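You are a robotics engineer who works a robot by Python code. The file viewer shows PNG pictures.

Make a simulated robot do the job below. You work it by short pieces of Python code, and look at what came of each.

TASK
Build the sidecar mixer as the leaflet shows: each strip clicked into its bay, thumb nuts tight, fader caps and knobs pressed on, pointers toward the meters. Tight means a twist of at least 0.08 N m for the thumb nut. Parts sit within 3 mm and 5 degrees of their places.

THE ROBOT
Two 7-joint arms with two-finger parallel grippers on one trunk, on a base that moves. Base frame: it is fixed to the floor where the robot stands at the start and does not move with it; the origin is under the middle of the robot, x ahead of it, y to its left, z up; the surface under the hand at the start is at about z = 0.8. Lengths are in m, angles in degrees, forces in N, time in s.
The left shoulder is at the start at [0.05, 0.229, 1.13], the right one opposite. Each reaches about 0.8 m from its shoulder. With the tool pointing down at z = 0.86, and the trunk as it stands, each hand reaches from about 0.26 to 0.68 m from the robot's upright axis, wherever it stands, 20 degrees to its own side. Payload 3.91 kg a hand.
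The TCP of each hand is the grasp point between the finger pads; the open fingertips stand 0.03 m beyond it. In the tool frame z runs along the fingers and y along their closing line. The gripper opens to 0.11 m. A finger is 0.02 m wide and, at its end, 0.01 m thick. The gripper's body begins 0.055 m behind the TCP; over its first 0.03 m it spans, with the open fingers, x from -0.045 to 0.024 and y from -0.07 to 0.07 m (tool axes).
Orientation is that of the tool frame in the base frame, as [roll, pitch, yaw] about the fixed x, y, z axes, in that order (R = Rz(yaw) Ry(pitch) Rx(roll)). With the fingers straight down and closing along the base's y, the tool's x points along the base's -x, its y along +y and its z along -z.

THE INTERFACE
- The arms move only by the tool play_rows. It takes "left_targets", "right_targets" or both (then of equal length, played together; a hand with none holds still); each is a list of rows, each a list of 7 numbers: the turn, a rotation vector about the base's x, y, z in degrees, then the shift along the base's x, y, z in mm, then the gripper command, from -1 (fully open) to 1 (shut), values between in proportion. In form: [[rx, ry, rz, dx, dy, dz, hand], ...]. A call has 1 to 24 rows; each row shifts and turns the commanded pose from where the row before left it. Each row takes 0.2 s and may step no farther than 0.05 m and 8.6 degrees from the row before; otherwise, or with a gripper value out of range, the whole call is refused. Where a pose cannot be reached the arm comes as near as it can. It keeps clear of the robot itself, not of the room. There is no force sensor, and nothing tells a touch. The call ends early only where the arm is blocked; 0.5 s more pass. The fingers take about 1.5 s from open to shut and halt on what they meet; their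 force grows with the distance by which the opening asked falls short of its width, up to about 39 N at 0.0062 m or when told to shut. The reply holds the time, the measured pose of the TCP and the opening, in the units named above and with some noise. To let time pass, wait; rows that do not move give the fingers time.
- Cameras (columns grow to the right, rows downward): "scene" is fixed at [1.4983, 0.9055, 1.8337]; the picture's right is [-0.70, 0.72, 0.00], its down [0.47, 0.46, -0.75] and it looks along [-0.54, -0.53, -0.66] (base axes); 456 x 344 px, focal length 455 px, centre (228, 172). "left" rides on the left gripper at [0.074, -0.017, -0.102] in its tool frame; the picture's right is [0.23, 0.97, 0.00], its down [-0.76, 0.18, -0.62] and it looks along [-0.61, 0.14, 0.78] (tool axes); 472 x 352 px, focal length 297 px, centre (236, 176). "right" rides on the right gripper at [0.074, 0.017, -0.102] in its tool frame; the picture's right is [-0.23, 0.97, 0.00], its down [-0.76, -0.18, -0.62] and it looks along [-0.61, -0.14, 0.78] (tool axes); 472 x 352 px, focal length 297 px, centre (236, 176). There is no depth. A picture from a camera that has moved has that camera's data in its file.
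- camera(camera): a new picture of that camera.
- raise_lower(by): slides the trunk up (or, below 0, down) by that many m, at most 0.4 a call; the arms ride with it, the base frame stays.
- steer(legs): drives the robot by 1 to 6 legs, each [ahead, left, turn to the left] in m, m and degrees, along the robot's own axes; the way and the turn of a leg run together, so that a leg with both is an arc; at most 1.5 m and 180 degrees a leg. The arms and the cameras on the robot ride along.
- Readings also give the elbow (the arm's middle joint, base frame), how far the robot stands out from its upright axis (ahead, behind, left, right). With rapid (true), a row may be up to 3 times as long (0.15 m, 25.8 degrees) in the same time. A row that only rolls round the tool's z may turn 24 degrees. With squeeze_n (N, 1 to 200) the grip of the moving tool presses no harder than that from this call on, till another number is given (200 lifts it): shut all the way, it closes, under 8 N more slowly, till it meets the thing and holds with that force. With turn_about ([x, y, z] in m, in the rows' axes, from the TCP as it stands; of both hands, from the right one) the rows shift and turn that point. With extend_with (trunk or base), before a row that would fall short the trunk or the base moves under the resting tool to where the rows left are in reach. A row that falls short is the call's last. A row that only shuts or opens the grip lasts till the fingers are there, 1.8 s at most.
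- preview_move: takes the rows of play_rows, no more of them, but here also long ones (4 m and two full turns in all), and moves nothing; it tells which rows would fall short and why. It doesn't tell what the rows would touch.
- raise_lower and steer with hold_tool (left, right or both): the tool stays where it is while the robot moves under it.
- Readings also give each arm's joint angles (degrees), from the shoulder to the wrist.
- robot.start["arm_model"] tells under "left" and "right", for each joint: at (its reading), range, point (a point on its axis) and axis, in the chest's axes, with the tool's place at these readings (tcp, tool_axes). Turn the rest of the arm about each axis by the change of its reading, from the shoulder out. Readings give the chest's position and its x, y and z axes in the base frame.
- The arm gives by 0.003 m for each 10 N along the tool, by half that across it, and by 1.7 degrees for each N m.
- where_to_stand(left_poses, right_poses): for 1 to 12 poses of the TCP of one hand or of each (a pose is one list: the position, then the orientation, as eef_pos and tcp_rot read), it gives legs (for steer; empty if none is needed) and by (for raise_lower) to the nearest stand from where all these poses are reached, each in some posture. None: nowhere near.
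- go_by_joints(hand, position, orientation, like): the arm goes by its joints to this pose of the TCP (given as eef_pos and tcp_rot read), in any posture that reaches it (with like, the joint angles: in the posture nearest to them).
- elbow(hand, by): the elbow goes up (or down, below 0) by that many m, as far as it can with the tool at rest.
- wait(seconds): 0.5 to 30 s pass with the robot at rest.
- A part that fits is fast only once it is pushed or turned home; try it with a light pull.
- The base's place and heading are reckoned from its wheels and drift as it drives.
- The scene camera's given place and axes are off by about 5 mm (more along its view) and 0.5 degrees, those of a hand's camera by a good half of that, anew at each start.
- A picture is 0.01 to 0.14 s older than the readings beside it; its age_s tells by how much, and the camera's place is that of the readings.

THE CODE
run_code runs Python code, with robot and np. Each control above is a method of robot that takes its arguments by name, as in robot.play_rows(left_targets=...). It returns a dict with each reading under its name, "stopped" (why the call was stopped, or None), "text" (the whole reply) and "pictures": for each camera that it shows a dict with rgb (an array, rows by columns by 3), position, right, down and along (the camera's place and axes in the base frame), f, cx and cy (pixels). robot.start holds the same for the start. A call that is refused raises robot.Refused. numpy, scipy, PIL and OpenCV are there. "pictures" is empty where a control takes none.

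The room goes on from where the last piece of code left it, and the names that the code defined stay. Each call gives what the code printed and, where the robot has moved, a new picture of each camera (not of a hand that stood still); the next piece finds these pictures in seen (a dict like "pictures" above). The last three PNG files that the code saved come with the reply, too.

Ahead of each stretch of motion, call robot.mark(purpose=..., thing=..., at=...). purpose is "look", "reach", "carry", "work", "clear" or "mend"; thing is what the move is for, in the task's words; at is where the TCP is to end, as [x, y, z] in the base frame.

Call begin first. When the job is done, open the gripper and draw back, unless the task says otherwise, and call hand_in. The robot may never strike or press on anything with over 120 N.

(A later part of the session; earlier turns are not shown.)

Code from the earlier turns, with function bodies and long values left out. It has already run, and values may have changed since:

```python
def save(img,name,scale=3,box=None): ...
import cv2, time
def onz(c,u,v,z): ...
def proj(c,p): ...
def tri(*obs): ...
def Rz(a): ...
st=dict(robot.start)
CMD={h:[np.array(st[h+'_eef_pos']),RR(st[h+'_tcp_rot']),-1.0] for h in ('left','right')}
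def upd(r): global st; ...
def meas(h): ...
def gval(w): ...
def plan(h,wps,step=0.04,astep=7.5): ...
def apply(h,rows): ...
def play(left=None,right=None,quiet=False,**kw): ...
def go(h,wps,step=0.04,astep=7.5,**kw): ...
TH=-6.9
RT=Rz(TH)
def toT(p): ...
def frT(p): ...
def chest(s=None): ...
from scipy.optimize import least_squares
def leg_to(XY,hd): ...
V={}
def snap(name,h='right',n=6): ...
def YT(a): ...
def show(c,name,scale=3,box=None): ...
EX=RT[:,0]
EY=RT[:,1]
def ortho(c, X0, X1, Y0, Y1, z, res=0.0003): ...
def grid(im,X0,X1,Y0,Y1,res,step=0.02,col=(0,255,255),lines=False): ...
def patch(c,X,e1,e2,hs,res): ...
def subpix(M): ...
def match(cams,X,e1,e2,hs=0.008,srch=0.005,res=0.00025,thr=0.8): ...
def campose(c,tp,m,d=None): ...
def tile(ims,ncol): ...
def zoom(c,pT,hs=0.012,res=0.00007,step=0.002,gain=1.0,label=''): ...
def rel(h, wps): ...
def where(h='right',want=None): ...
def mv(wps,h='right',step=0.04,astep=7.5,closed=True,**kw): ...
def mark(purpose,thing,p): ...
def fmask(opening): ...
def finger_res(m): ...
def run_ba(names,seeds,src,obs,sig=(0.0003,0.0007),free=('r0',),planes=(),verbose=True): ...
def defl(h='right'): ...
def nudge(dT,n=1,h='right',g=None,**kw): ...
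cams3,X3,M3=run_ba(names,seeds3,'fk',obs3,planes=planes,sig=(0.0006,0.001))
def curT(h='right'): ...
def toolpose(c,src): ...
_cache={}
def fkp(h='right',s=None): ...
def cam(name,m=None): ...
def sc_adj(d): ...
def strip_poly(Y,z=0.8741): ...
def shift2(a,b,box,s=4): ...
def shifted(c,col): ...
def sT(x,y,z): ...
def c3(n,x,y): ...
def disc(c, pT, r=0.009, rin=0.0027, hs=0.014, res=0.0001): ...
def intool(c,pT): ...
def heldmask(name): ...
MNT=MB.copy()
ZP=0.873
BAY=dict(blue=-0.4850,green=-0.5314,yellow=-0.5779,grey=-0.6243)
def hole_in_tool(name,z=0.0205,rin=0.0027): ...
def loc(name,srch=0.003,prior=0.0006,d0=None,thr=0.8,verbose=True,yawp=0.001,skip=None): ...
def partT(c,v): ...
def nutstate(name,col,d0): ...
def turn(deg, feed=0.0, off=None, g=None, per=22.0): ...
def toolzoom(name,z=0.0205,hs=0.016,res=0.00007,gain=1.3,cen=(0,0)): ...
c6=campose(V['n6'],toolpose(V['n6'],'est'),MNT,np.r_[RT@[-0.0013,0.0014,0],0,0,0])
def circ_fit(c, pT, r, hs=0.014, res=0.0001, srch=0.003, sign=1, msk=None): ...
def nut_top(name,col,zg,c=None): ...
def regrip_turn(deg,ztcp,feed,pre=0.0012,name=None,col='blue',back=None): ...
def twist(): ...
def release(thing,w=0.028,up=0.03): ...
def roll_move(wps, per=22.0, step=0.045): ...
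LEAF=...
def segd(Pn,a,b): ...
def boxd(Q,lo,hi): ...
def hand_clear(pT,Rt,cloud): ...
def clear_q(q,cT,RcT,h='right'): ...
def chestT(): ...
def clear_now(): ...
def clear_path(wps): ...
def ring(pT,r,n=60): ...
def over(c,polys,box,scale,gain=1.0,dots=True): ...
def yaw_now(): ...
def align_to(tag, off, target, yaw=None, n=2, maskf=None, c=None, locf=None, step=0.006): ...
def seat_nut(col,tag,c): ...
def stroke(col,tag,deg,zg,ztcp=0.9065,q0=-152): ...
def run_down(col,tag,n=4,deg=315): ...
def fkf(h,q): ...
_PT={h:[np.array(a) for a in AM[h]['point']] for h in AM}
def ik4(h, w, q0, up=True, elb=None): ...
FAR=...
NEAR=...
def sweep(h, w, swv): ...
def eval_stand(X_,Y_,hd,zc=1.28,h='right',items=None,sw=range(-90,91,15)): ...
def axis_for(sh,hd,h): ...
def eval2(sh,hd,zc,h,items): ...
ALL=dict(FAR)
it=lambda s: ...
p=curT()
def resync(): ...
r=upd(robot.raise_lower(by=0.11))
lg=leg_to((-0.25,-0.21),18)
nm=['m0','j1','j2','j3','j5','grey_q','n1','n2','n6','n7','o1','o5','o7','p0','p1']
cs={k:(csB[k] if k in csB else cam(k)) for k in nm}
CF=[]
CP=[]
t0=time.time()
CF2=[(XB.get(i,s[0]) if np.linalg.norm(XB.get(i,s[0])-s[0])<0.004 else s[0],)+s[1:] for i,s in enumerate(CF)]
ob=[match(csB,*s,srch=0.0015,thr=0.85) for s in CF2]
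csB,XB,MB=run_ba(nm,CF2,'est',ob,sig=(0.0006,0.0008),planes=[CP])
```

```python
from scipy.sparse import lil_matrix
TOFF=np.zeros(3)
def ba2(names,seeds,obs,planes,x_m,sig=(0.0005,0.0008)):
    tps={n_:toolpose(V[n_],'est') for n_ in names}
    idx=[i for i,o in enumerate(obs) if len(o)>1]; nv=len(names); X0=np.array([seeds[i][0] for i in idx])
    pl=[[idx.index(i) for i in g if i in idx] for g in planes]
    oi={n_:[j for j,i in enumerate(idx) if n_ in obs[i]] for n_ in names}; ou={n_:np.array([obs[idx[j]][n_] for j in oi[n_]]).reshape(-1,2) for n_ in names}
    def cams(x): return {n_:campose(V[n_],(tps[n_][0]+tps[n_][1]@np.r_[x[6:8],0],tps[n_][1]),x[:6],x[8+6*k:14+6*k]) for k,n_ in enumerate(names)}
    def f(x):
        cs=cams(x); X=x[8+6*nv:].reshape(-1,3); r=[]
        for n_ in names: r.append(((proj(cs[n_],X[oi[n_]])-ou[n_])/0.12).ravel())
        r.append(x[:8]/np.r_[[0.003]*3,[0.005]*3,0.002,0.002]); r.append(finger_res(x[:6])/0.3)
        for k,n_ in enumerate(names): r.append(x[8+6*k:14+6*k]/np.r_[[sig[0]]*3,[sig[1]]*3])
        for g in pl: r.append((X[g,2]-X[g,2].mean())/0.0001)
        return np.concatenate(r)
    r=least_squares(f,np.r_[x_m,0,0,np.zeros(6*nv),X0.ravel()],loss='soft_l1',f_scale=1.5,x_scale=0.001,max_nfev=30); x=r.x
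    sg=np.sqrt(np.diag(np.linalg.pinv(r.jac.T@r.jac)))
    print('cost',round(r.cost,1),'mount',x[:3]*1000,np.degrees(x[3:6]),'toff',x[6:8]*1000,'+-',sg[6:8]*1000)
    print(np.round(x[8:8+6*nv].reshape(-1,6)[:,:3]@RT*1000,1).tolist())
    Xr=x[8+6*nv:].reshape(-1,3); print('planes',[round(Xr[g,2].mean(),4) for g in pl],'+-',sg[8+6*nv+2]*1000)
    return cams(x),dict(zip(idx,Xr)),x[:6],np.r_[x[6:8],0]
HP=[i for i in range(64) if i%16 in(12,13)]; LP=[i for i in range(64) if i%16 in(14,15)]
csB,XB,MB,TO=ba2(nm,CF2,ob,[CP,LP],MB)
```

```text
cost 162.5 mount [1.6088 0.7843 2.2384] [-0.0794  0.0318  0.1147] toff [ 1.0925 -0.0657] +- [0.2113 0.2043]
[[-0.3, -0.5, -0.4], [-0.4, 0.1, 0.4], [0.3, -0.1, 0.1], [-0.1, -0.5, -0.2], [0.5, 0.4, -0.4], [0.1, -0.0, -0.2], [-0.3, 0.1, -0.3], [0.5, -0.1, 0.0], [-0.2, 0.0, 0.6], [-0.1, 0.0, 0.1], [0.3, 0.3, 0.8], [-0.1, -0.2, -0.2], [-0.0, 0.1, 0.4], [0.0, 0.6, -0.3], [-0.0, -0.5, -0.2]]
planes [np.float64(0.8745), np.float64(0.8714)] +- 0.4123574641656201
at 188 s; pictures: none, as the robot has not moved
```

```python
MNT=MB.copy(); TOFF=TO.copy(); ZP=0.8745; REF=dict(csB)
CORR=[np.eye(3),np.zeros(3)]      # reported base frame -> map frame
_tp2=toolpose
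def toolpose(c,src):
    p,R=_tp2(c,src)
    if src!='est': return p,R
    Rc,tc_=c.get('corr') or (np.eye(3),np.zeros(3))
    return Rc@(p+R@TOFF)+tc_,Rc@R
def fkp(h='right',s=None):
    key=(h,st['time'])
    if key not in _cache:
        c=dict(robot.camera(camera=h)['pictures'][h]); c['st']=st; c['h']=h; c['corr']=CORR; _cache[key]=toolpose(c,'est')
    return _cache[key]
_snap=snap
def snap(name,h='right',n=6):
    c=_snap(name,h,n); c['corr']=[CORR[0].copy(),CORR[1].copy()]; return c
def chestT():
    cp,cR=chest(); return toT(CORR[0]@cp+CORR[1]),RT.T@CORR[0]@cR
def tob(rows): return [[*map(float,CORR[0].T@r[:3]),*map(float,CORR[0].T@r[3:6]),r[6]] for r in rows]
def play(left=None,right=None,quiet=False,**kw):
    for i in range(0,len(right),24):
        r=upd(robot.play_rows(right_targets=tob(right[i:i+24]),**kw)); apply('right',right[i:i+24])
        if r['stopped']: print('STOPPED',r['text']); break
    return r
def prev(h,wps,step=0.04,astep=7.5):
    rows=plan(h,wps,step,astep)
    if len(rows)>24: rows=plan(h,[dict(w_,step=0.2,astep=40,n=None) for w_ in wps])
    r=robot.preview_move(right_targets=tob(rows)); print(len(rows),r['text']); return 'every row' in r['text']
def mark(purpose,thing,p): robot.mark(purpose=purpose,thing=thing,at=[round(float(x),4) for x in CORR[0].T@(np.array(p)-CORR[1])])
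resync()
# seated nuts
for col in ('blue','green'):
    o_=[]
    for k in ('p0','p1')+(('o5',) if col=='blue' else ()):
        q,r_,inl=circ_fit(csB[k],(0.056,BAY[col],0.8877),0.0087); o_.append((csB[k],*proj(csB[k],frT(q)))); print(col,k,np.round(q*1000,2),round(r_*1000,2),inl)
    print(toT(tri(*o_)[0]))
for nm_,ks,g in (('nutF',('m1','m2','m3','m4'),(0.456,-0.568)),('nutG',('m1','o2','o3'),(0.386,-0.4165))):
    o_=[]
    for k in ks:
        q,r_,inl=circ_fit(cam(k),(*g,0.813),0.0087); o_.append((cam(k),*proj(cam(k),frT(q)))); print(nm_,k,np.round(q*1000,2),round(r_*1000,2),inl)
    print(toT(tri(*o_)[0]))
ims=[zoom(csB[k],(0.056,BAY[c_],ZP),hs=0.008,res=0.00005,gain=1.3,label=k) for k,c_ in (('p0','yellow'),('p0','grey'),('o1','yellow'),('o5','yellow'))]
ims+=[zoom(csB[k],(x,BAY[c_],0.8905),hs=0.008,res=0.00005,gain=1.3,label=k) for x in (0.2305,0.2735) for k,c_ in (('m0','blue'),('n1','blue'),('m0','grey'),('j1','green'))]
ims+=[zoom(csB[k],(0.109,BAY[c_],0.8865),hs=0.008,res=0.00005,gain=1.5,label=k) for k,c_ in (('n2','green'),('o5','green'),('p0','green'),('o1','grey'))]
save(tile(ims,4),'g.png',1)
```

```text
blue p0 [  55.86 -486.41  887.7 ] 8.65 0.9916666666666667
blue p1 [  55.84 -486.47  887.7 ] 8.7 0.825
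blue o5 [  55.94 -486.74  887.7 ] 8.69 0.9166666666666666
[ 0.0559 -0.4864  0.8873]
green p0 [  55.73 -532.37  887.7 ] 8.64 0.9416666666666667
green p1 [  55.76 -532.42  887.7 ] 8.67 0.925
[ 0.0558 -0.5324  0.8874]
nutF m1 [ 453.93 -567.8   813.  ] 8.64 0.875
nutF m2 [ 455.27 -568.01  813.  ] 8.69 0.9083333333333333
nutF m3 [ 454.76 -567.68  813.  ] 8.59 0.9666666666666667
nutF m4 [ 454.36 -566.84  813.  ] 8.59 0.9916666666666667
[ 0.4552 -0.568   0.8114]
nutG m1 [ 384.46 -417.85  813.  ] 8.67 0.9083333333333333
nutG o2 [ 385.76 -416.8   813.  ] 8.64 0.9122807017543859
nutG o3 [ 385.3  -416.19  813.  ] 8.62 0.975
[ 0.3857 -0.4166  0.8114]
at 188 s; pictures: g.png
```

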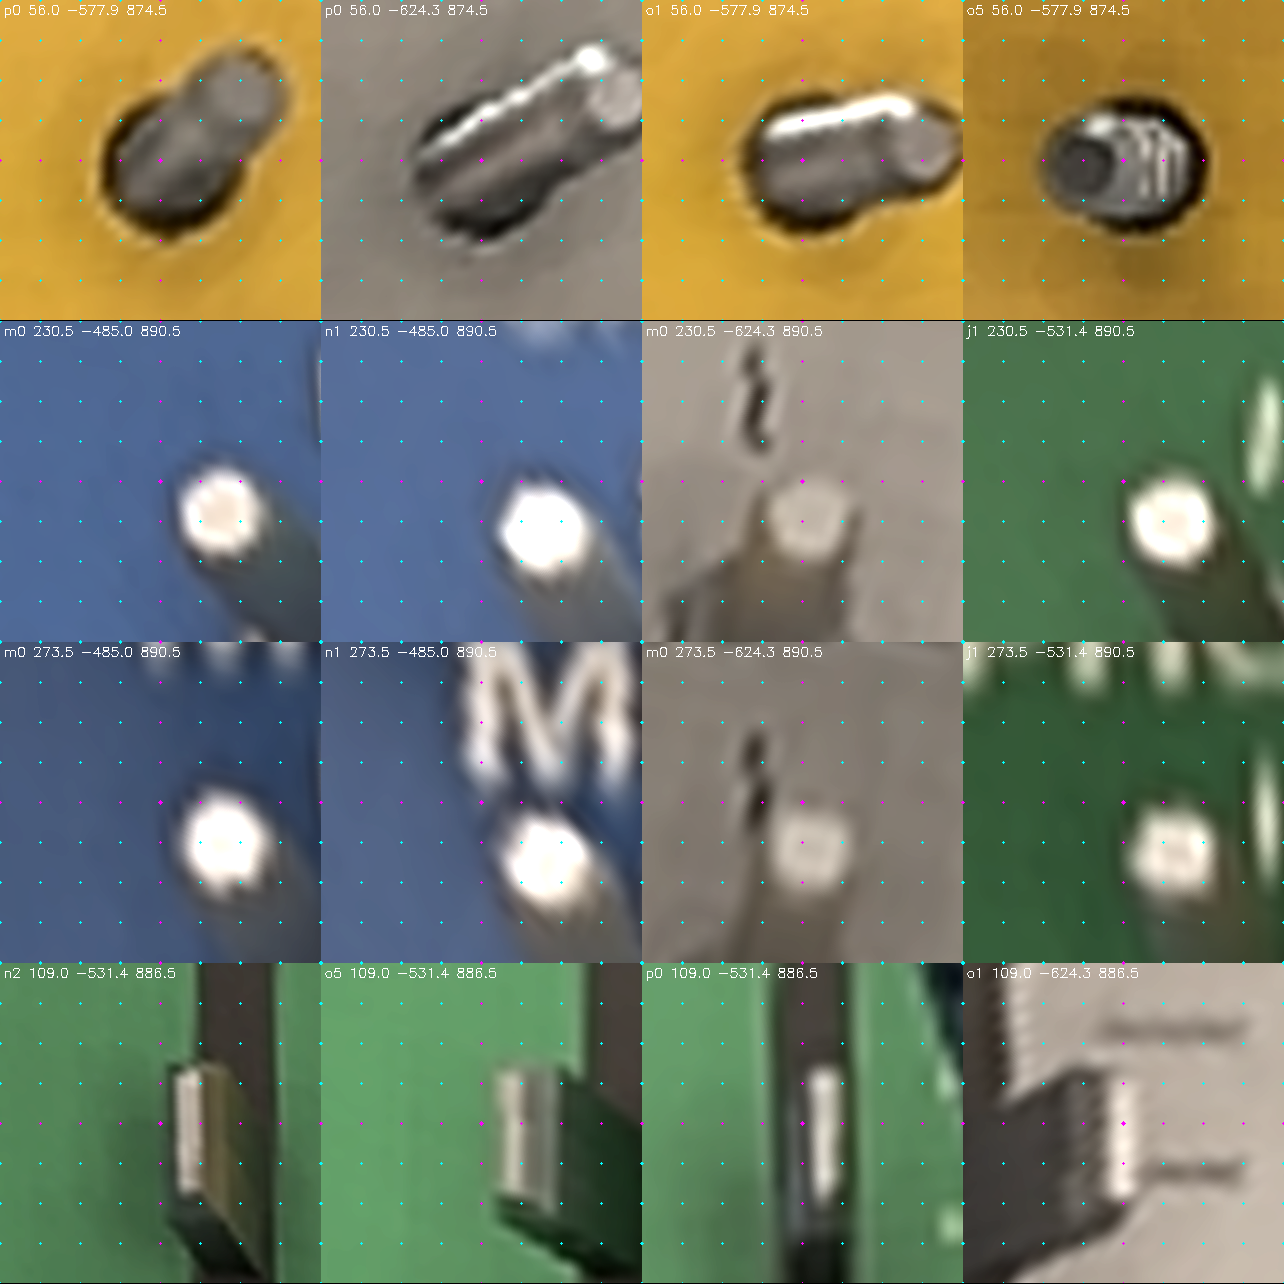

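```python
BAY=dict(blue=-0.4864,green=-0.5324,yellow=-0.5784,grey=-0.6244)
STUD={k:np.array([0.0558,y,0.887]) for k,y in BAY.items()}
def blob(c,pT,r=0.0019,hs=0.005,res=0.0001,rect=None):
    X_,Y_,z=pT
    if patch(c,frT(pT),EX,EY,hs,0.001)[1].max()>0: return None
    im=ortho(c,X_-hs-0.002,X_+hs+0.002,Y_-hs,Y_+hs,z,res).astype(np.float32).min(2)
    if rect is None:
        k=int(r*1.5/res); yy,xx=np.mgrid[-k:k+1,-k:k+1]; T_=np.clip((r-np.hypot(xx,yy)*res)/0.0007+0.5,0,1); kx=ky=k
    else:
        ky=int((rect[0]+0.0012)/res); kx=int((rect[1]+0.0012)/res); yy,xx=np.mgrid[-ky:ky+1,-kx:kx+1]; T_=np.clip((rect[0]-abs(yy)*res)/0.0007+0.5,0,1)*np.clip((rect[1]-abs(xx)*res)/0.0007+0.5,0,1)
    s=subpix(cv2.matchTemplate(im,T_.astype(np.float32),cv2.TM_CCOEFF_NORMED))
    if s is None or s[1]<0.78: return None
    return np.array([X_+hs+0.002-(s[0][1]+ky)*res,Y_+hs-(s[0][0]+kx)*res,z])
for k in csB: csB[k]['mask']=V[k]['mask']
for nm_,x,z,rect in (('tone',0.2305,0.888,None),('gain',0.2735,0.888,None),('lever',0.1085,0.8855,(0.003,0.0007))):
    for col,Y in BAY.items():
        o_=[];ks=[]
        for k,c_ in csB.items():
            if (frT((x,Y,z))-c_['position'])@c_['along']<0.03: continue
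            q=blob(c_,(x,Y,z),rect=rect)
            if q is not None: o_.append((c_,*proj(c_,frT(q)))); ks.append(k)
        if len(o_)>1:
            p,e=tri(*o_); print(nm_,col,np.round(toT(p)*1000,1),ks,np.round(np.abs(e).max(),1))
```

```text
tone blue [ 230.3 -486.9  888. ] ['m0', 'j1', 'j2', 'j3', 'n1', 'p1'] 0.1
tone green [ 230.2 -532.9  887.9] ['m0', 'j1', 'j2', 'j3', 'j5', 'n1'] 0.2
tone yellow [ 229.7 -579.   888.4] ['j1', 'j2', 'j3', 'o1'] 0.1
gain blue [ 273.  -487.3  888.4] ['m0', 'j1', 'j2', 'j3', 'n1'] 0.1
gain green [ 272.8 -533.2  888.3] ['j1', 'j2', 'j3'] 0.0
lever blue [ 109.  -486.5  885.7] ['n2', 'o1', 'o7', 'p1'] 0.2
lever green [ 109.  -532.5  885.6] ['n2', 'o1', 'o5', 'p1'] 0.3
at 188 s; pictures: none, as the robot has not moved
```

```python
SHAFT={}
for col,Y in BAY.items():
    SHAFT['tone',col]=np.array([0.2300,Y-0.0006,0.8882]); SHAFT['gain',col]=np.array([0.2729,Y-0.0008,0.8882]); SHAFT['lever',col]=np.array([0.1090,Y-0.0001,0.8856])
r=upd(robot.steer(legs=[lg])); print(r['text']); resync(); where()
x,y,h=st['robot x, y, heading']; print(toT([x,y,0]),h-TH)
snap('q0'); show(V['q0'],'g.png')
```

```text
time: 191.3
left_eef_pos: [0.7989, 0.9497, 1.2401]
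left_tcp_rot: [169.7, 37.1, 167.5]
left_opening: 0.1101
left_joint angles: [-45.6, 130.5, 44.8, 72.7, 114.1, -52.4, -6.5]
left_elbow: [0.3798, 0.9284, 1.3779]
right_eef_pos: [0.6122, 0.3286, 1.0752]
right_tcp_rot: [-179.9, 0.0, 163.8]
right_opening: 0.0363
right_joint angles: [77.8, 52.3, -70.8, 133.6, -88.9, 102.2, -72.5]
right_elbow: [0.6002, 0.0371, 1.2018]
trunk travel left (down, up): [-0.459, 0.044]
robot x, y, heading: [0.2601, 0.4426, 11.1]
stands out: [0.67, 0.295, 0.525, 0.529]
chest position: [0.2636, 0.4408, 1.2394]
chest axes: [[0.981, 0.194, 0.0001], [-0.194, 0.981, 0.0004], [0.0, -0.0004, 1.0]]
T mm [ 108.1 -282.5 1075. ] yaw -9.26 tiltY -0.03 tiltX -0.15 open 36.3 q [ 78  52 -71 134 -89 102 -72] t 191.3 
[-0.2547 -0.2119  0.    ] 18.0
at 191 s; pictures: scene, right, left, g.png
```

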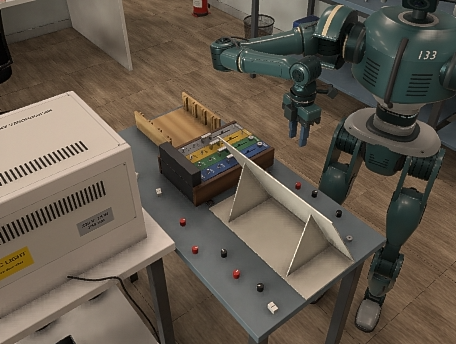

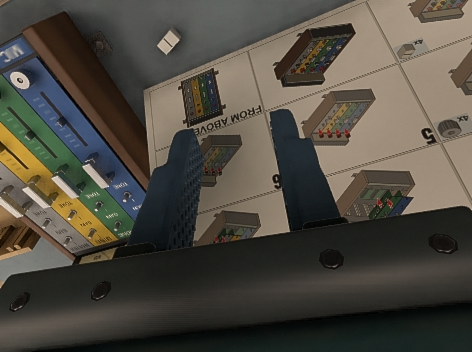

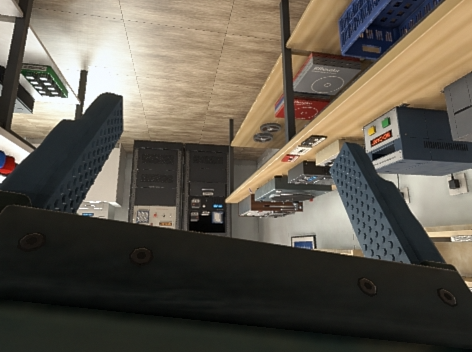

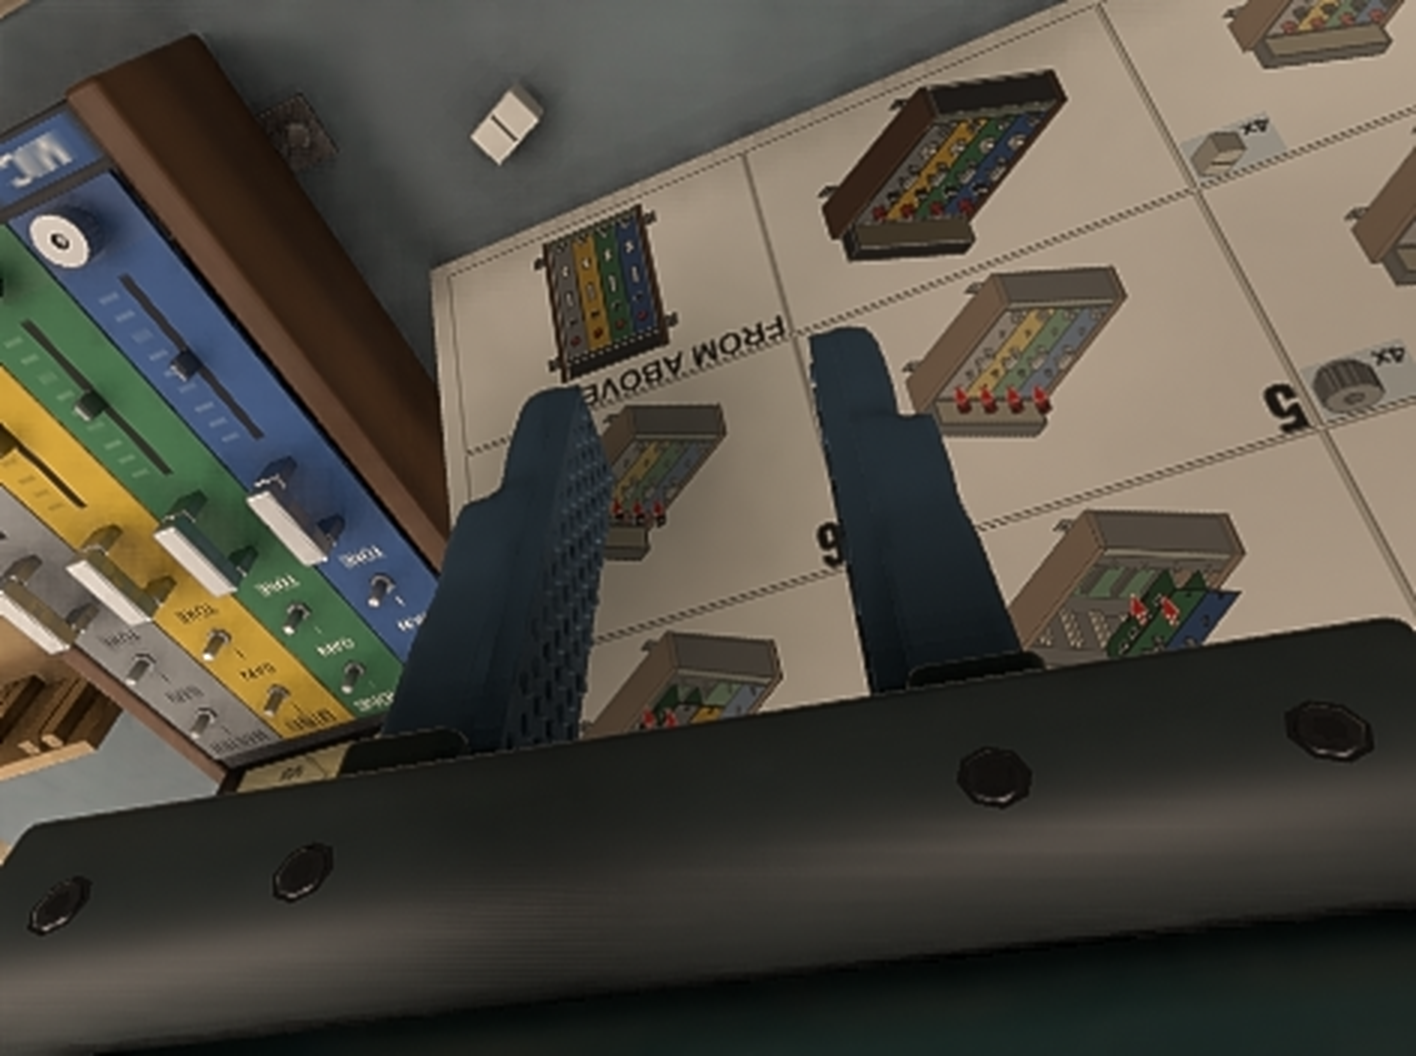

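```python
def coarse(name,box=(0.02,0.31,-0.65,-0.46),srch=0.02):
    # shift of the case in this picture against the map's mosaic
    c=cam(name); c['mask']=V[name].get('mask',fmask(V[name]['st']['right_opening'])); res=0.0005
    def om(c_,b):
        im=ortho(c_,*b,ZP,res).astype(np.float32); m=dict(c_); m['rgb']=np.repeat(255-c_['mask'][...,None],3,2); ok=ortho(m,*b,ZP,res)[...,0]>250
        g=np.log(im+8); g=g-cv2.GaussianBlur(g,(0,0),6); return g*cv2.erode(ok.astype(np.uint8),np.ones((15,15)))[...,None]
    big=(box[0]-srch,box[1]+srch,box[2]-srch,box[3]+srch); I_=om(c,big); T_=sum(om(REF[k],box) for k in ('p0','p1','m0','n1','o1','j1'))
    M=cv2.matchTemplate(I_,T_,cv2.TM_CCORR); s=subpix(M); e=(s[0]-srch/res)*res
    return np.array([e[1],e[0],0])
def register(name,yawp=0.01):
    e=coarse(name); print('coarse',e*1000)
    c=loc(name,srch=0.004,prior=0.01,d0=np.r_[RT@e,0,0,0],yawp=yawp,thr=0.7)
    c=loc(name,srch=0.002,prior=0.01,d0=np.r_[c['d'][:2],0,0,0,c['d'][5]],yawp=yawp,thr=0.75)
    d=c['d']; p0,_=toolpose(V[name],'est'); Rm=Rz(np.degrees(d[5])); t=p0+np.r_[d[:2],0]-Rm@p0
    CORR[0],CORR[1]=Rm@CORR[0],Rm@CORR[1]+t
    CMD['right'][0]=Rm@CMD['right'][0]+t; CMD['right'][1]=Rm@CMD['right'][1]; _cache.clear(); V[name]['corr']=[CORR[0].copy(),CORR[1].copy()]
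    cT,RcT=chestT(); print('chest in table frame',np.round(cT,4),'heading %.2f'%np.degrees(np.arctan2(RcT[1,0],RcT[0,0])))
register('q0'); loc('q0',thr=0.75); where()
box=(0.02,0.33,-0.67,-0.33); save(grid(ortho(cam('q0'),*box,ZP,0.0003),*box,0.0003,0.01),'g.png',1)
a0=cam('a0'); a0.update({k:cams3['a0'][k] for k in('position','right','down','along')})
for k,uv,z in (('nutB',(341.5,107.7),0.812),('blk4',(378,82),0.818),('blk0',(332,40),0.818),('red0',(294,25),0.818)): print(k,toT(onz(a0,*uv,z)))
```

```text
coarse [0.3702 4.2788 0.    ]
q0 23 T [ 107.5 -278.4 1074.5] d [-0.6  4.2 -0.5] [ 0.02 -0.03  0.24] res px 0.16
q0 23 T [ 107.5 -278.4 1074.5] d [-0.6  4.1 -0.5] [ 0.02 -0.03  0.24] res px 0.14
chest in table frame [-0.2519 -0.2107  1.2394] heading 18.33
q0 23 T [ 107.5 -278.4 1074.5] d [ 0.   0.  -0.5] [ 0.02 -0.03  0.  ] res px 0.16
T mm [ 107.5 -278.4 1075. ] yaw -9.02 tiltY -0.03 tiltX -0.15 open 36.3 q [ 78  52 -71 134 -89 102 -72] t 191.3 
nutB [ 0.0953 -0.1651  0.812 ]
blk4 [ 0.0323 -0.1516  0.818 ]
blk0 [ 0.0254 -0.2555  0.818 ]
red0 [ 0.0393 -0.3139  0.818 ]
at 191 s; pictures: g.png
```

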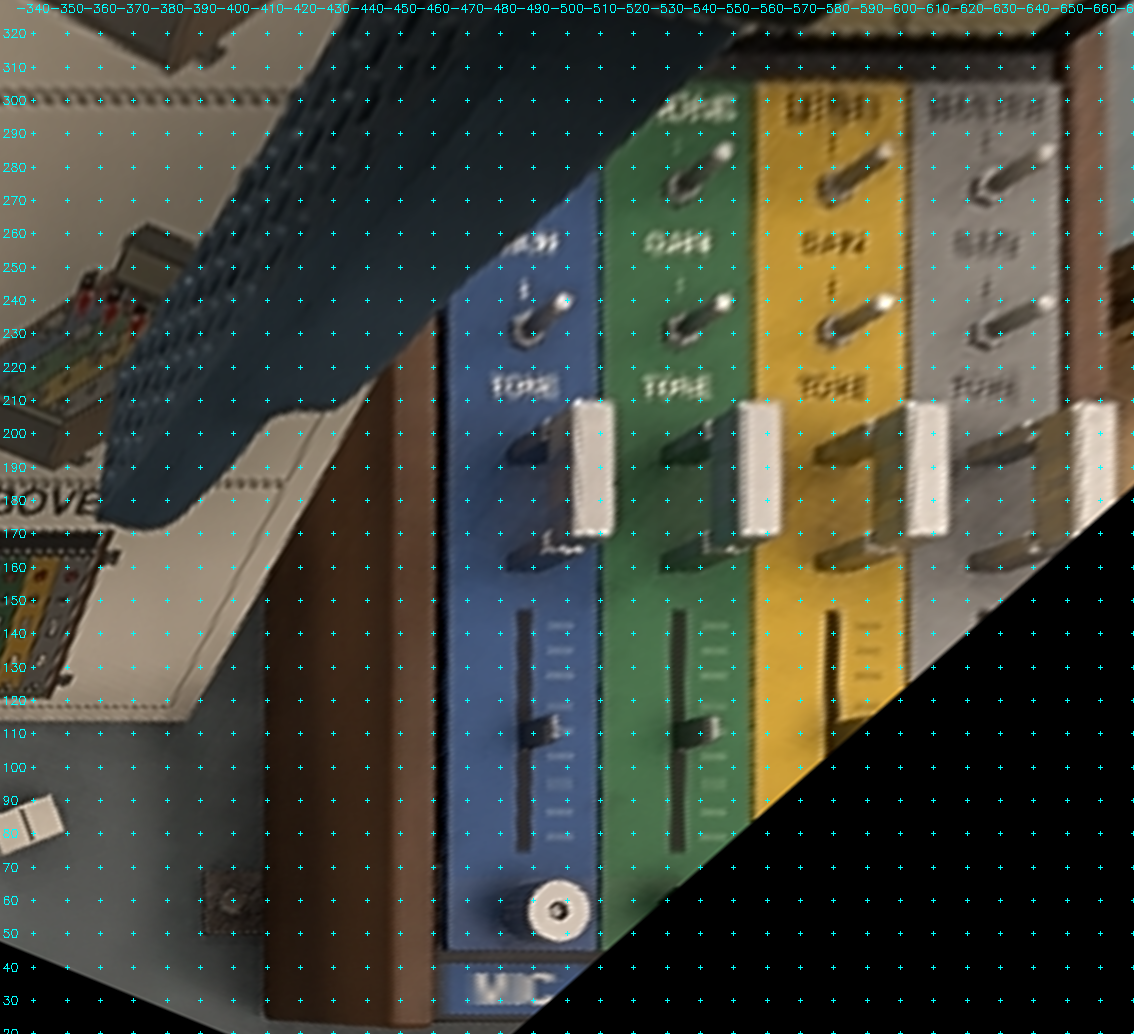

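```python
NB=np.array([0.0953,-0.1651,0.833]); mark('reach','thumb nut',frT(NB))
mv([dict(p=frT((0.07,-0.19,0.95)),R=YT(0),g=gval(0.034))]); snap('q1'); show(V['q1'],'g.png')
ZN=0.8122
q,r_,inl=circ_fit(cam('q1'),(NB[0],NB[1],ZN),0.00866,srch=0.005); print(q,r_,inl); clear_now()
```

```text
T mm [  69.8 -188.1  951.1] yaw -0.23 tiltY 0.23 tiltX 0.01 open 33.8 q [  66   33  -86  125 -112   94  -71] t 192.6 err [-0.2  1.9  1.1] 
[ 0.0945 -0.1632  0.8122] 0.008706001390781436 0.8333333333333334
clear mm {'body': 135, 'motor': 118, 'cam': 200, 'wrist': 137, 'fing': 103, 'fore': 126, 'upper': 113, 'bridge': 314} elbow [ 0.15  -0.479  1.128]
at 193 s; pictures: scene, right, g.png
```

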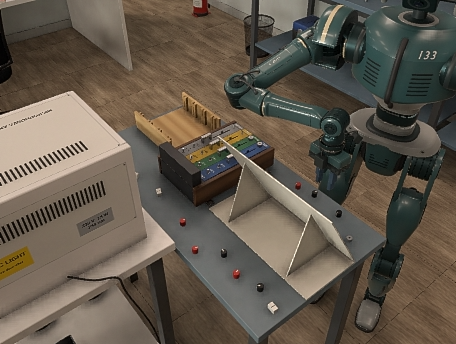

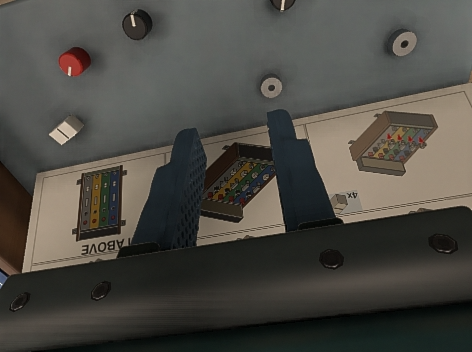

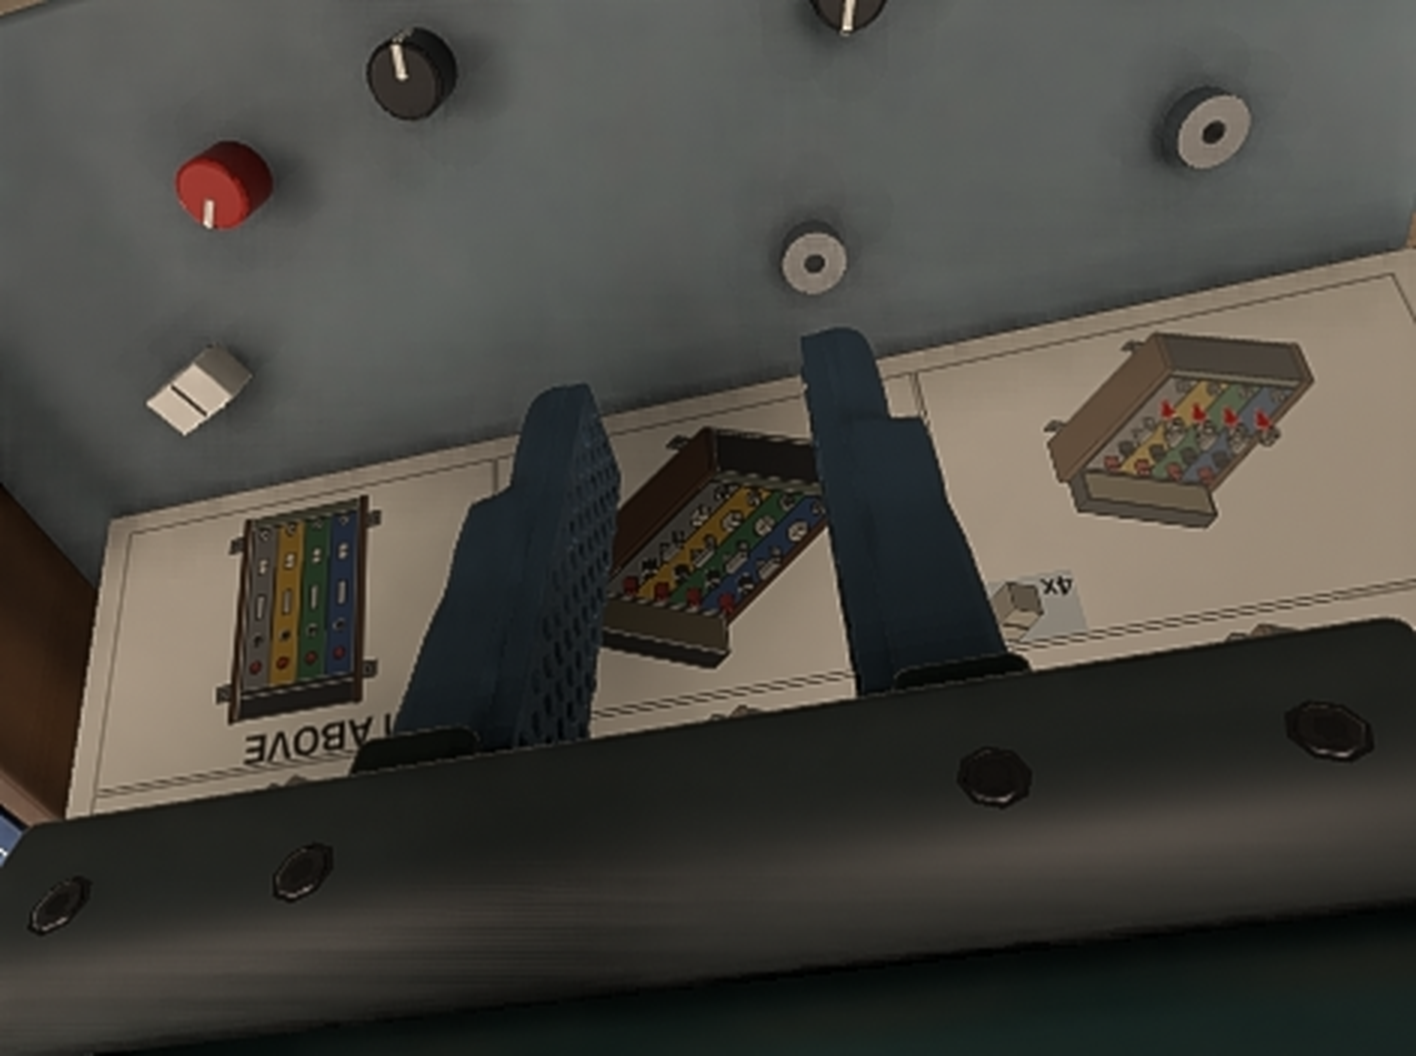

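```python
qa,r_,inl=circ_fit(cam('q1'),toT(onz(cam('q1'),1213/3,131/3,ZN)),0.00866); print('nutA',qa,r_,inl); NA=qa
def pick_nut(q,tag,yaw):
    mv([dict(p=frT(np.r_[q[:2],0.88]),R=YT(yaw),step=0.035),dict(p=frT(np.r_[q[:2],0.851]),step=0.015)]); o=clear_now(); snap(tag+'h')
    q,r_,inl=circ_fit(cam(tag+'h'),q,0.00866); print(q,r_,inl)
    if inl<0.7 or min(o.values())<15 or st['stopped']: return None
    mv([dict(p=frT(np.r_[q[:2],0.833]),R=YT(yaw),step=0.008)])
    go('right',[dict(g=1.0,n=1)],quiet=True,squeeze_n=15); where(); snap(tag+'g')
    hn=hole_in_tool(tag+'g',curT()[2]-ZN); print('in hand',hn*1000); return hn
clear_path([dict(p=frT(np.r_[q[:2],z]),R=YT(0)) for z in (0.88,0.833)])
hn=pick_nut(q,'q2',0)
clear_path([dict(p=frT(x),R=YT(a)) for x,a in (((0.085,-0.19,0.9),10),((0.07,-0.33,0.95),30),((0.06,-0.46,0.955),45),((0.056,-0.578,0.935),55),((0.056,-0.578,0.907),55),((0.056,-0.624,0.907),50))])
```

```text
nutA [ 0.084  -0.0596  0.8122] 0.008668526298298814 0.9333333333333333
[ 0.094 -0.163  0.88 ] [  61   29  -91  111 -119   86  -78] 0.0 {'body': 80, 'motor': 62, 'cam': 144, 'wrist': 81, 'fing': 47, 'fore': 111, 'upper': 100, 'bridge': 307} [ 0.14 -0.46  1.1 ]
[ 0.094 -0.163  0.833] [  57   27  -94  106 -124   81  -79] 0.0 {'body': 56, 'motor': 38, 'cam': 120, 'wrist': 57, 'fing': 27, 'fore': 107, 'upper': 98, 'bridge': 307} [ 0.13 -0.46  1.08]
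T mm [  93.8 -162.7  848.8] yaw 0.29 tiltY -0.25 tiltX -0.22 open 33.8 q [  58   28  -93  108 -122   83  -79] t 194.1 err [-0.7  0.6 -2.2] 
clear mm {'body': 64, 'motor': 47, 'cam': 128, 'wrist': 66, 'fing': 31, 'fore': 110, 'upper': 99, 'bridge': 307} elbow [ 0.134 -0.456  1.089]
[ 0.0936 -0.1635  0.8122] 0.008643491953150931 0.975
T mm [  94.3 -164.4  834.2] yaw 0.14 tiltY 0.20 tiltX 0.09 open 33.8 q [  57   28  -93  106 -123   81  -80] t 194.9 err [ 0.7 -0.9  1.2] 
T mm [  94.  -164.4  833.2] yaw -0.11 tiltY 0.21 tiltX 0.17 open 16.2 q [  57   28  -93  106 -124   81  -80] t 196.3 
in hand [ 0.4944  0.0439 20.9989]
[ 0.085 -0.19   0.9  ] [  63   34  -92  119 -118   87  -86] 0.0 {'body': 89, 'motor': 78, 'cam': 162, 'wrist': 100, 'fing': 59, 'fore': 123, 'upper': 116, 'bridge': 291} [ 0.14 -0.48  1.12]
[ 0.07 -0.33  0.95] [  67   65  -91  141 -114   84 -114] 0.0 {'body': 112, 'motor': 114, 'cam': 197, 'wrist': 138, 'fing': 88, 'fore': 190, 'upper': 266, 'bridge': 227} [ 0.08 -0.63  1.18]
[ 0.06  -0.46   0.955] [  68   99  -96  144 -111   71 -158] 0.44 {'body': 131, 'motor': 126, 'cam': 210, 'wrist': 150, 'fing': 110, 'fore': 199, 'upper': 392, 'bridge': 208} [-0.06 -0.71  1.25]
[ 0.056 -0.578  0.935] [ -20  132  -51  134 -109   11 -172] 0.01 {'body': 203, 'motor': 184, 'cam': 268, 'wrist': 202, 'fing': 187, 'fore': 244, 'upper': 394, 'bridge': 206} [ 0.02 -0.61  1.42]
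[ 0.056 -0.578  0.907] [ -18  124  -50  131 -116   17 -168] 0.0 {'body': 194, 'motor': 174, 'cam': 258, 'wrist': 192, 'fing': 178, 'fore': 233, 'upper': 392, 'bridge': 199} [ 0.01 -0.65  1.39]
[ 0.056 -0.624  0.907] [ -29  130  -53  125 -113    1 -166] 0.0 {'body': 228, 'motor': 209, 'cam': 291, 'wrist': 225, 'fing': 211, 'fore': 262, 'upper': 380, 'bridge': 200} [ 0.04 -0.61  1.4 ]
at 196 s; pictures: scene, right
```

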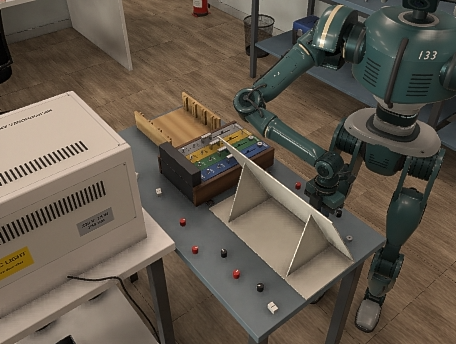

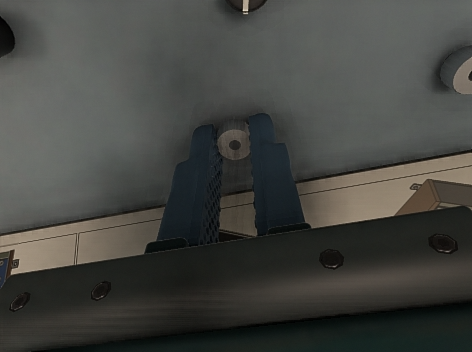

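```python
def nut_path(p,col,yaw):
    s_=STUD[col]
    return [dict(p=frT(p+[0,0,0.025]),step=0.02),dict(p=frT((0.092,p[1]-0.05,0.91)),R=YT(0)),dict(p=frT((0.105,-0.35,0.95)),R=YT(yaw*0.4),step=0.045),dict(p=frT((0.11,-0.47,0.95)),R=YT(yaw*0.7),step=0.045),dict(p=frT((0.075,s_[1]+0.02,0.945)),R=YT(yaw)),dict(p=frT(s_+[0,0,0.045]),step=0.02)]
w=nut_path(curT(),'yellow',10); clear_path(w[1:]+[dict(p=frT(np.r_[STUD['yellow'][:2],0.907]))]); ok=prev('right',rel('right',w+[dict(p=frT(np.r_[STUD['yellow'][:2],0.907]))]))
```

```text
[ 0.092 -0.214  0.91 ] [  63   39  -89  122 -117   87  -78] 0.0 {'body': 97, 'motor': 80, 'cam': 161, 'wrist': 99, 'fing': 64, 'fore': 132, 'upper': 135, 'bridge': 274} [ 0.14 -0.51  1.12]
[ 0.105 -0.35   0.95 ] [  65   70  -87  136 -111   82  -98] 0.0 {'body': 103, 'motor': 88, 'cam': 171, 'wrist': 108, 'fing': 71, 'fore': 160, 'upper': 290, 'bridge': 204} [ 0.06 -0.64  1.19]
[ 0.11 -0.47  0.95] [  64   95  -89  135 -107   71 -126] 0.0 {'body': 107, 'motor': 90, 'cam': 171, 'wrist': 113, 'fing': 74, 'fore': 162, 'upper': 386, 'bridge': 178} [-0.04 -0.71  1.24]
[ 0.075 -0.558  0.945] [  61  113  -94  134 -104   60 -148] 0.0 {'body': 158, 'motor': 159, 'cam': 227, 'wrist': 181, 'fing': 143, 'fore': 224, 'upper': 402, 'bridge': 207} [-0.13 -0.72  1.29]
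[ 0.056 -0.578  0.932] [  60  117  -98  133 -106   55 -151] 0.0 {'body': 176, 'motor': 180, 'cam': 246, 'wrist': 201, 'fing': 164, 'fore': 243, 'upper': 402, 'bridge': 221} [-0.15 -0.72  1.3 ]
[ 0.056 -0.578  0.907] [  59  113 -102  131 -110   51 -148] 0.0 {'body': 165, 'motor': 171, 'cam': 235, 'wrist': 192, 'fing': 155, 'fore': 233, 'upper': 402, 'bridge': 216} [-0.13 -0.72  1.29]
17 every row is in reach
at 196 s; pictures: scene
```

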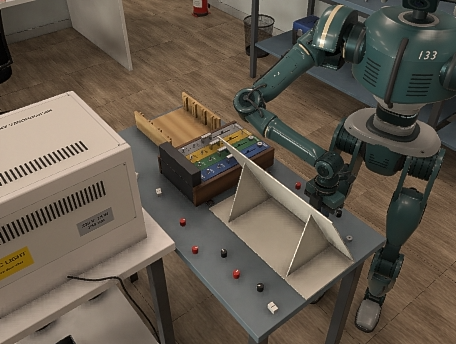

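```python
mark('carry','thumb nut',frT(np.r_[STUD['yellow'][:2],0.91]))
mv(w); snap('q3'); V['q3']['mask']=heldmask('q3'); c=loc('q3',prior=0.0012); print(hole_in_tool('q3',hn[2])*1000); show(V['q3'],'g.png'); clear_now()
q,r_,inl=circ_fit(c,(0.0558,BAY['green'],0.8874),0.00866); print(q,r_,inl)
```

```text
T mm [  53.7 -580.8  932.1] yaw 9.79 tiltY -0.07 tiltX -0.24 open 16.3 q [  58  117  -97  134 -106   55 -151] t 199.9 err [-2.1 -2.4  0.1] 
q3 12 T [  55.1 -581.4  931.5] d [ 1.4 -0.6 -0.6] [ 0.    0.01 -0.1 ] res px 0.06
[ 0.6012  0.0283 20.9989]
clear mm {'body': 179, 'motor': 184, 'cam': 249, 'wrist': 205, 'fing': 168, 'fore': 247, 'upper': 402, 'bridge': 224} elbow [-0.147 -0.716  1.301]
[ 0.0558 -0.5324  0.8874] 0.008667118692850645 0.9916666666666667
at 200 s; pictures: scene, right, g.png
```

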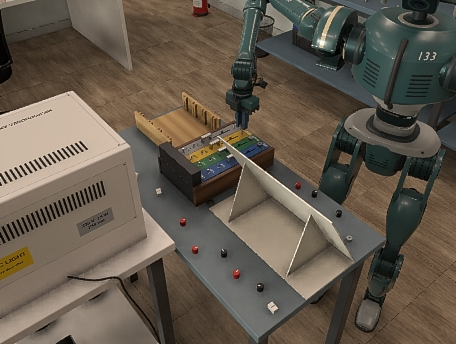

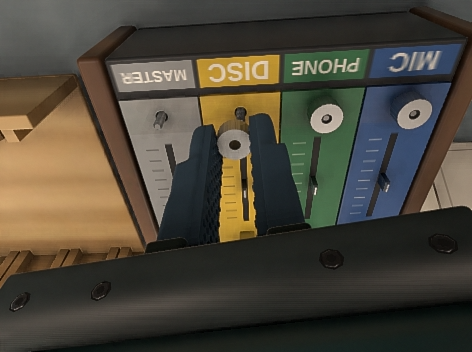

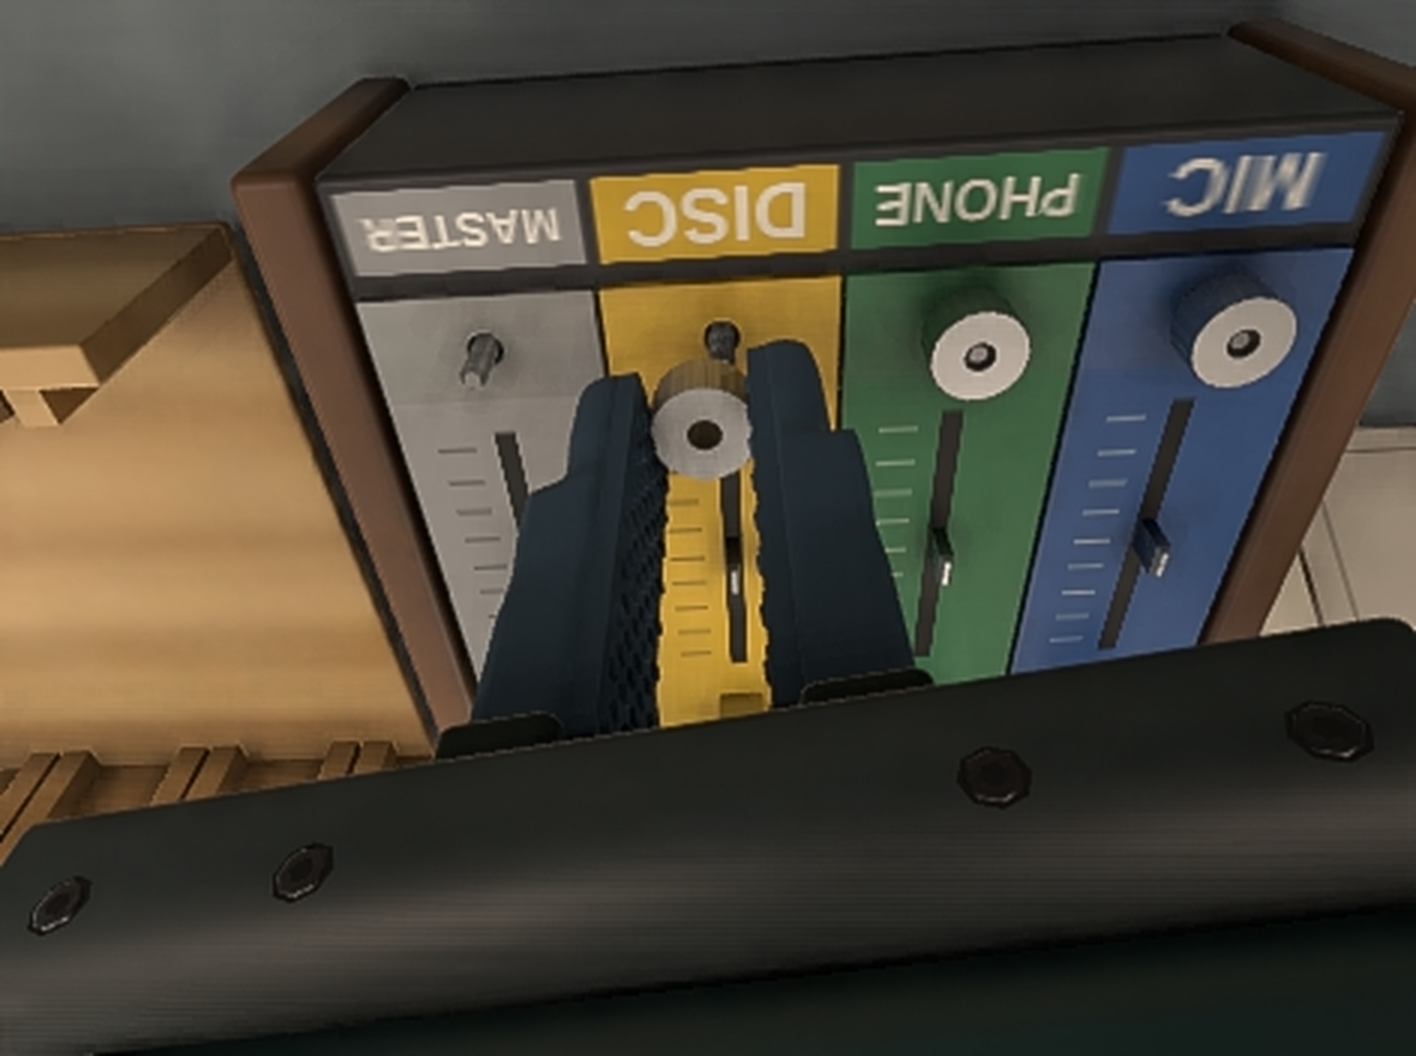

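```python
_loc=loc
def loc(name,**k):
    k.setdefault('prior',0.0012); k.setdefault('yawp',0.002); return _loc(name,**k)
def seat_nut(col,tag,c):
    s_=STUD[col]; tgt=np.r_[s_[:2],0.9020]
    c,e=align_to(tag+'1',hn,tgt,c=c)
    if np.hypot(*e[:2])>0.0007:
        c,e=align_to(tag+'2',hn,tgt,c=c)
    if np.hypot(*e[:2])>0.0008: return False
    mark('work','thumb nut',frT(np.r_[s_[:2],0.908])); d0=defl()
    nudge((-0.8*e[0],-0.8*e[1],0.8887-(tgt[2]+e[2])),3)
    snap(tag+'3'); V[tag+'3']['mask']=heldmask(tag+'3'); z=nut_top(tag+'3',col,0.8907); print('defl',np.round((defl()-d0)*1000,1),'in hand',np.round((hole_in_tool(tag+'3',hn[2])-hn)*1000,1))
    return z<0.8917
def first_turn(col,tag):
    a=164-st['right_joint angles'][6]; turn(a,0.0006,hn,per=23.5); snap(tag); V[tag]['mask']=heldmask(tag); z=nut_top(tag,col,0.890); print(a,'twist %.2f'%twist(),st['stopped']); where(); return z
ok=seat_nut('yellow','q4',c); print(ok)
if ok:
    first_turn('yellow','q5'); save(tile([toolzoom(k) for k in ('q43','q5')],2),'g.png',1)
```

```text
q41 n 12 err mm [0.87 1.78 1.09] T mm [  55.8 -576.4  924.4] yaw 10.21 tiltY -0.09 tiltX 0.44 open 16.3 q [  58  116  -98  133 -106   53 -150] t 200.8 
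q42 n 11 err mm [ 0.23  0.9  -0.15] T mm [  55.1 -577.2  923.6] yaw 10.29 tiltY -0.20 tiltX -0.26 open 16.3 q [  57  115  -98  133 -108   54 -149] t 201.4 
False
at 201 s; pictures: scene, right
```

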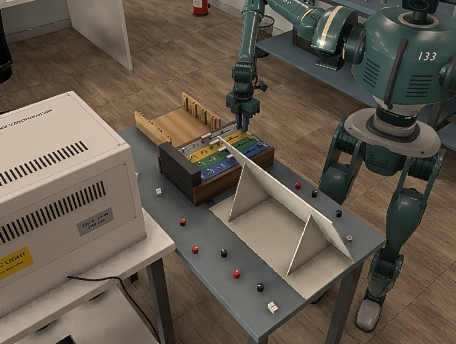

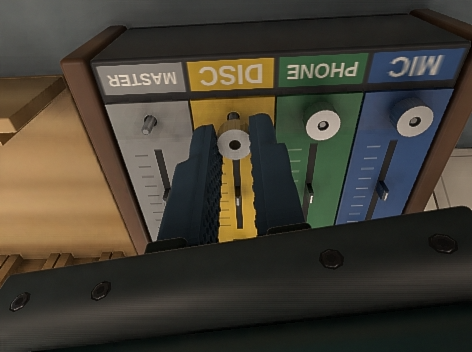

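```python
def trim(tag,off,target,e,maskf=None,gain=1.0):
    nudge((-gain*e[0],-gain*e[1],0),1); snap(tag); V[tag]['mask']=(maskf or heldmask)(tag); c=loc(tag,verbose=False)
    e=partT(c,off)-target; print(tag,'n',c['n'],'err mm',np.round(e*1000,2),end=' '); where(); return c,e
def seat_nut(col,tag,c,e=None):
    s_=STUD[col]; tgt=np.r_[s_[:2],0.9020]
    if e is None: c,e=align_to(tag+'1',hn,tgt,c=c)
    for i in range(3):
        if np.hypot(*e[:2])>0.0007: c,e=trim(tag+'2',hn,tgt,e,gain=0.9)
    if np.hypot(*e[:2])>0.0007: return False
    mark('work','thumb nut',frT(np.r_[s_[:2],0.908])); d0=defl()
    nudge((-0.6*e[0],-0.6*e[1],0.8887-(tgt[2]+e[2])),3)
    snap(tag+'3'); V[tag+'3']['mask']=heldmask(tag+'3'); z=nut_top(tag+'3',col,0.8907); print('defl',np.round((defl()-d0)*1000,1),'in hand',np.round((hole_in_tool(tag+'3',hn[2])-hn)*1000,1))
    return z<0.8917
ok=seat_nut('yellow','q4',None,np.array([0.00023,0.0009,-0.00015])); print(ok)
if ok:
    first_turn('yellow','q5'); save(tile([toolzoom(k) for k in ('q43','q5')],2),'g.png',1)
```

```text
q42 n 12 err mm [ 0.4  -0.34 -0.01] T mm [  55.8 -578.1  923.2] yaw 10.35 tiltY -0.13 tiltX -0.23 open 16.3 q [  57  116  -98  133 -107   54 -150] t 201.7 
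q43 n 10 nut top z 890.5 side 0.1 r 8.65 inl 0.75
defl [-0.7  0.3  2.1] in hand [ 0.1 -0.   0. ]
True
q5 n 11 nut top z 889.6 side 0.0 r 8.63 inl 0.77
312.5 twist 0.08 None
T mm [  55.4 -578.5  909.2] yaw 57.74 tiltY 0.31 tiltX -0.04 open 16.3 q [  97  121 -127  131 -114   70  156] t 205.9
at 206 s; pictures: scene, right, g.png
```

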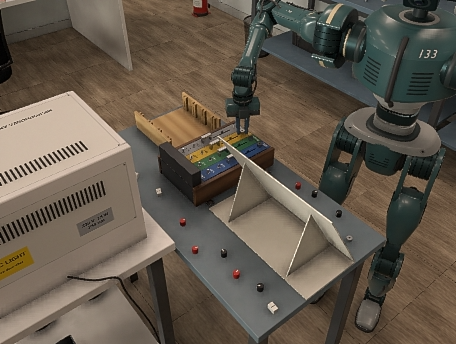

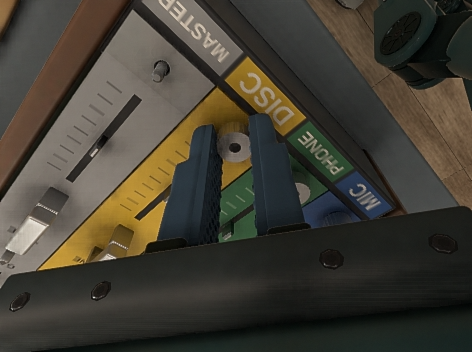

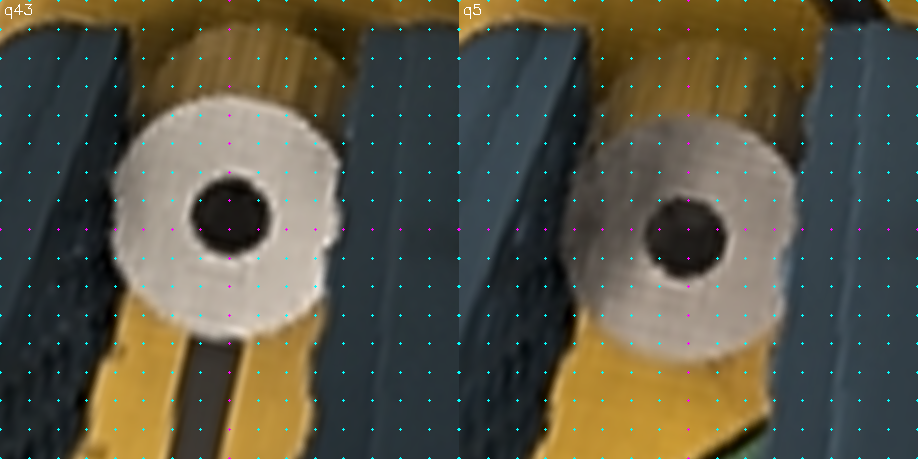

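```python
z=0.8897
for i in range(3):
    za,z=stroke('yellow','q6_%d'%i,312,z,ztcp=0.9078,q0=-150)
    if st['stopped'] or za-z<0.0002: break
```

```text
q6_0a n 10 nut top z 889.8 side 0.0 r 8.65 inl 0.95
q6_0c n 10 nut top z 889.0 side 0.1 r 8.64 inl 0.75
   centring [-0.4 -0.5  2. ] twist before 0.02 after -0.21 q [96.3, 121.5, -126.0, 131.4, -113.8, 70.0, 162.0] elbow z 1.208 None
q6_1a n 10 nut top z 889.1 side 0.0 r 8.64 inl 0.94
q6_1c n 10 nut top z 888.3 side 0.0 r 8.65 inl 0.79
   centring [0.2 0.7 1.1] twist before -0.23 after -0.07 q [98.5, 121.9, -128.1, 131.0, -115.0, 70.6, 161.6] elbow z 1.208 None
q6_2a n 10 nut top z 888.4 side 0.0 r 8.65 inl 0.93
q6_2c n 10 nut top z 887.6 side 0.1 r 8.65 inl 0.69
   centring [ 0.4 -0.6  1.4] twist before -0.06 after -0.40 q [96.5, 121.5, -126.4, 131.2, -114.0, 69.8, 162.4] elbow z 1.207 None
at 230 s; pictures: scene, right
```

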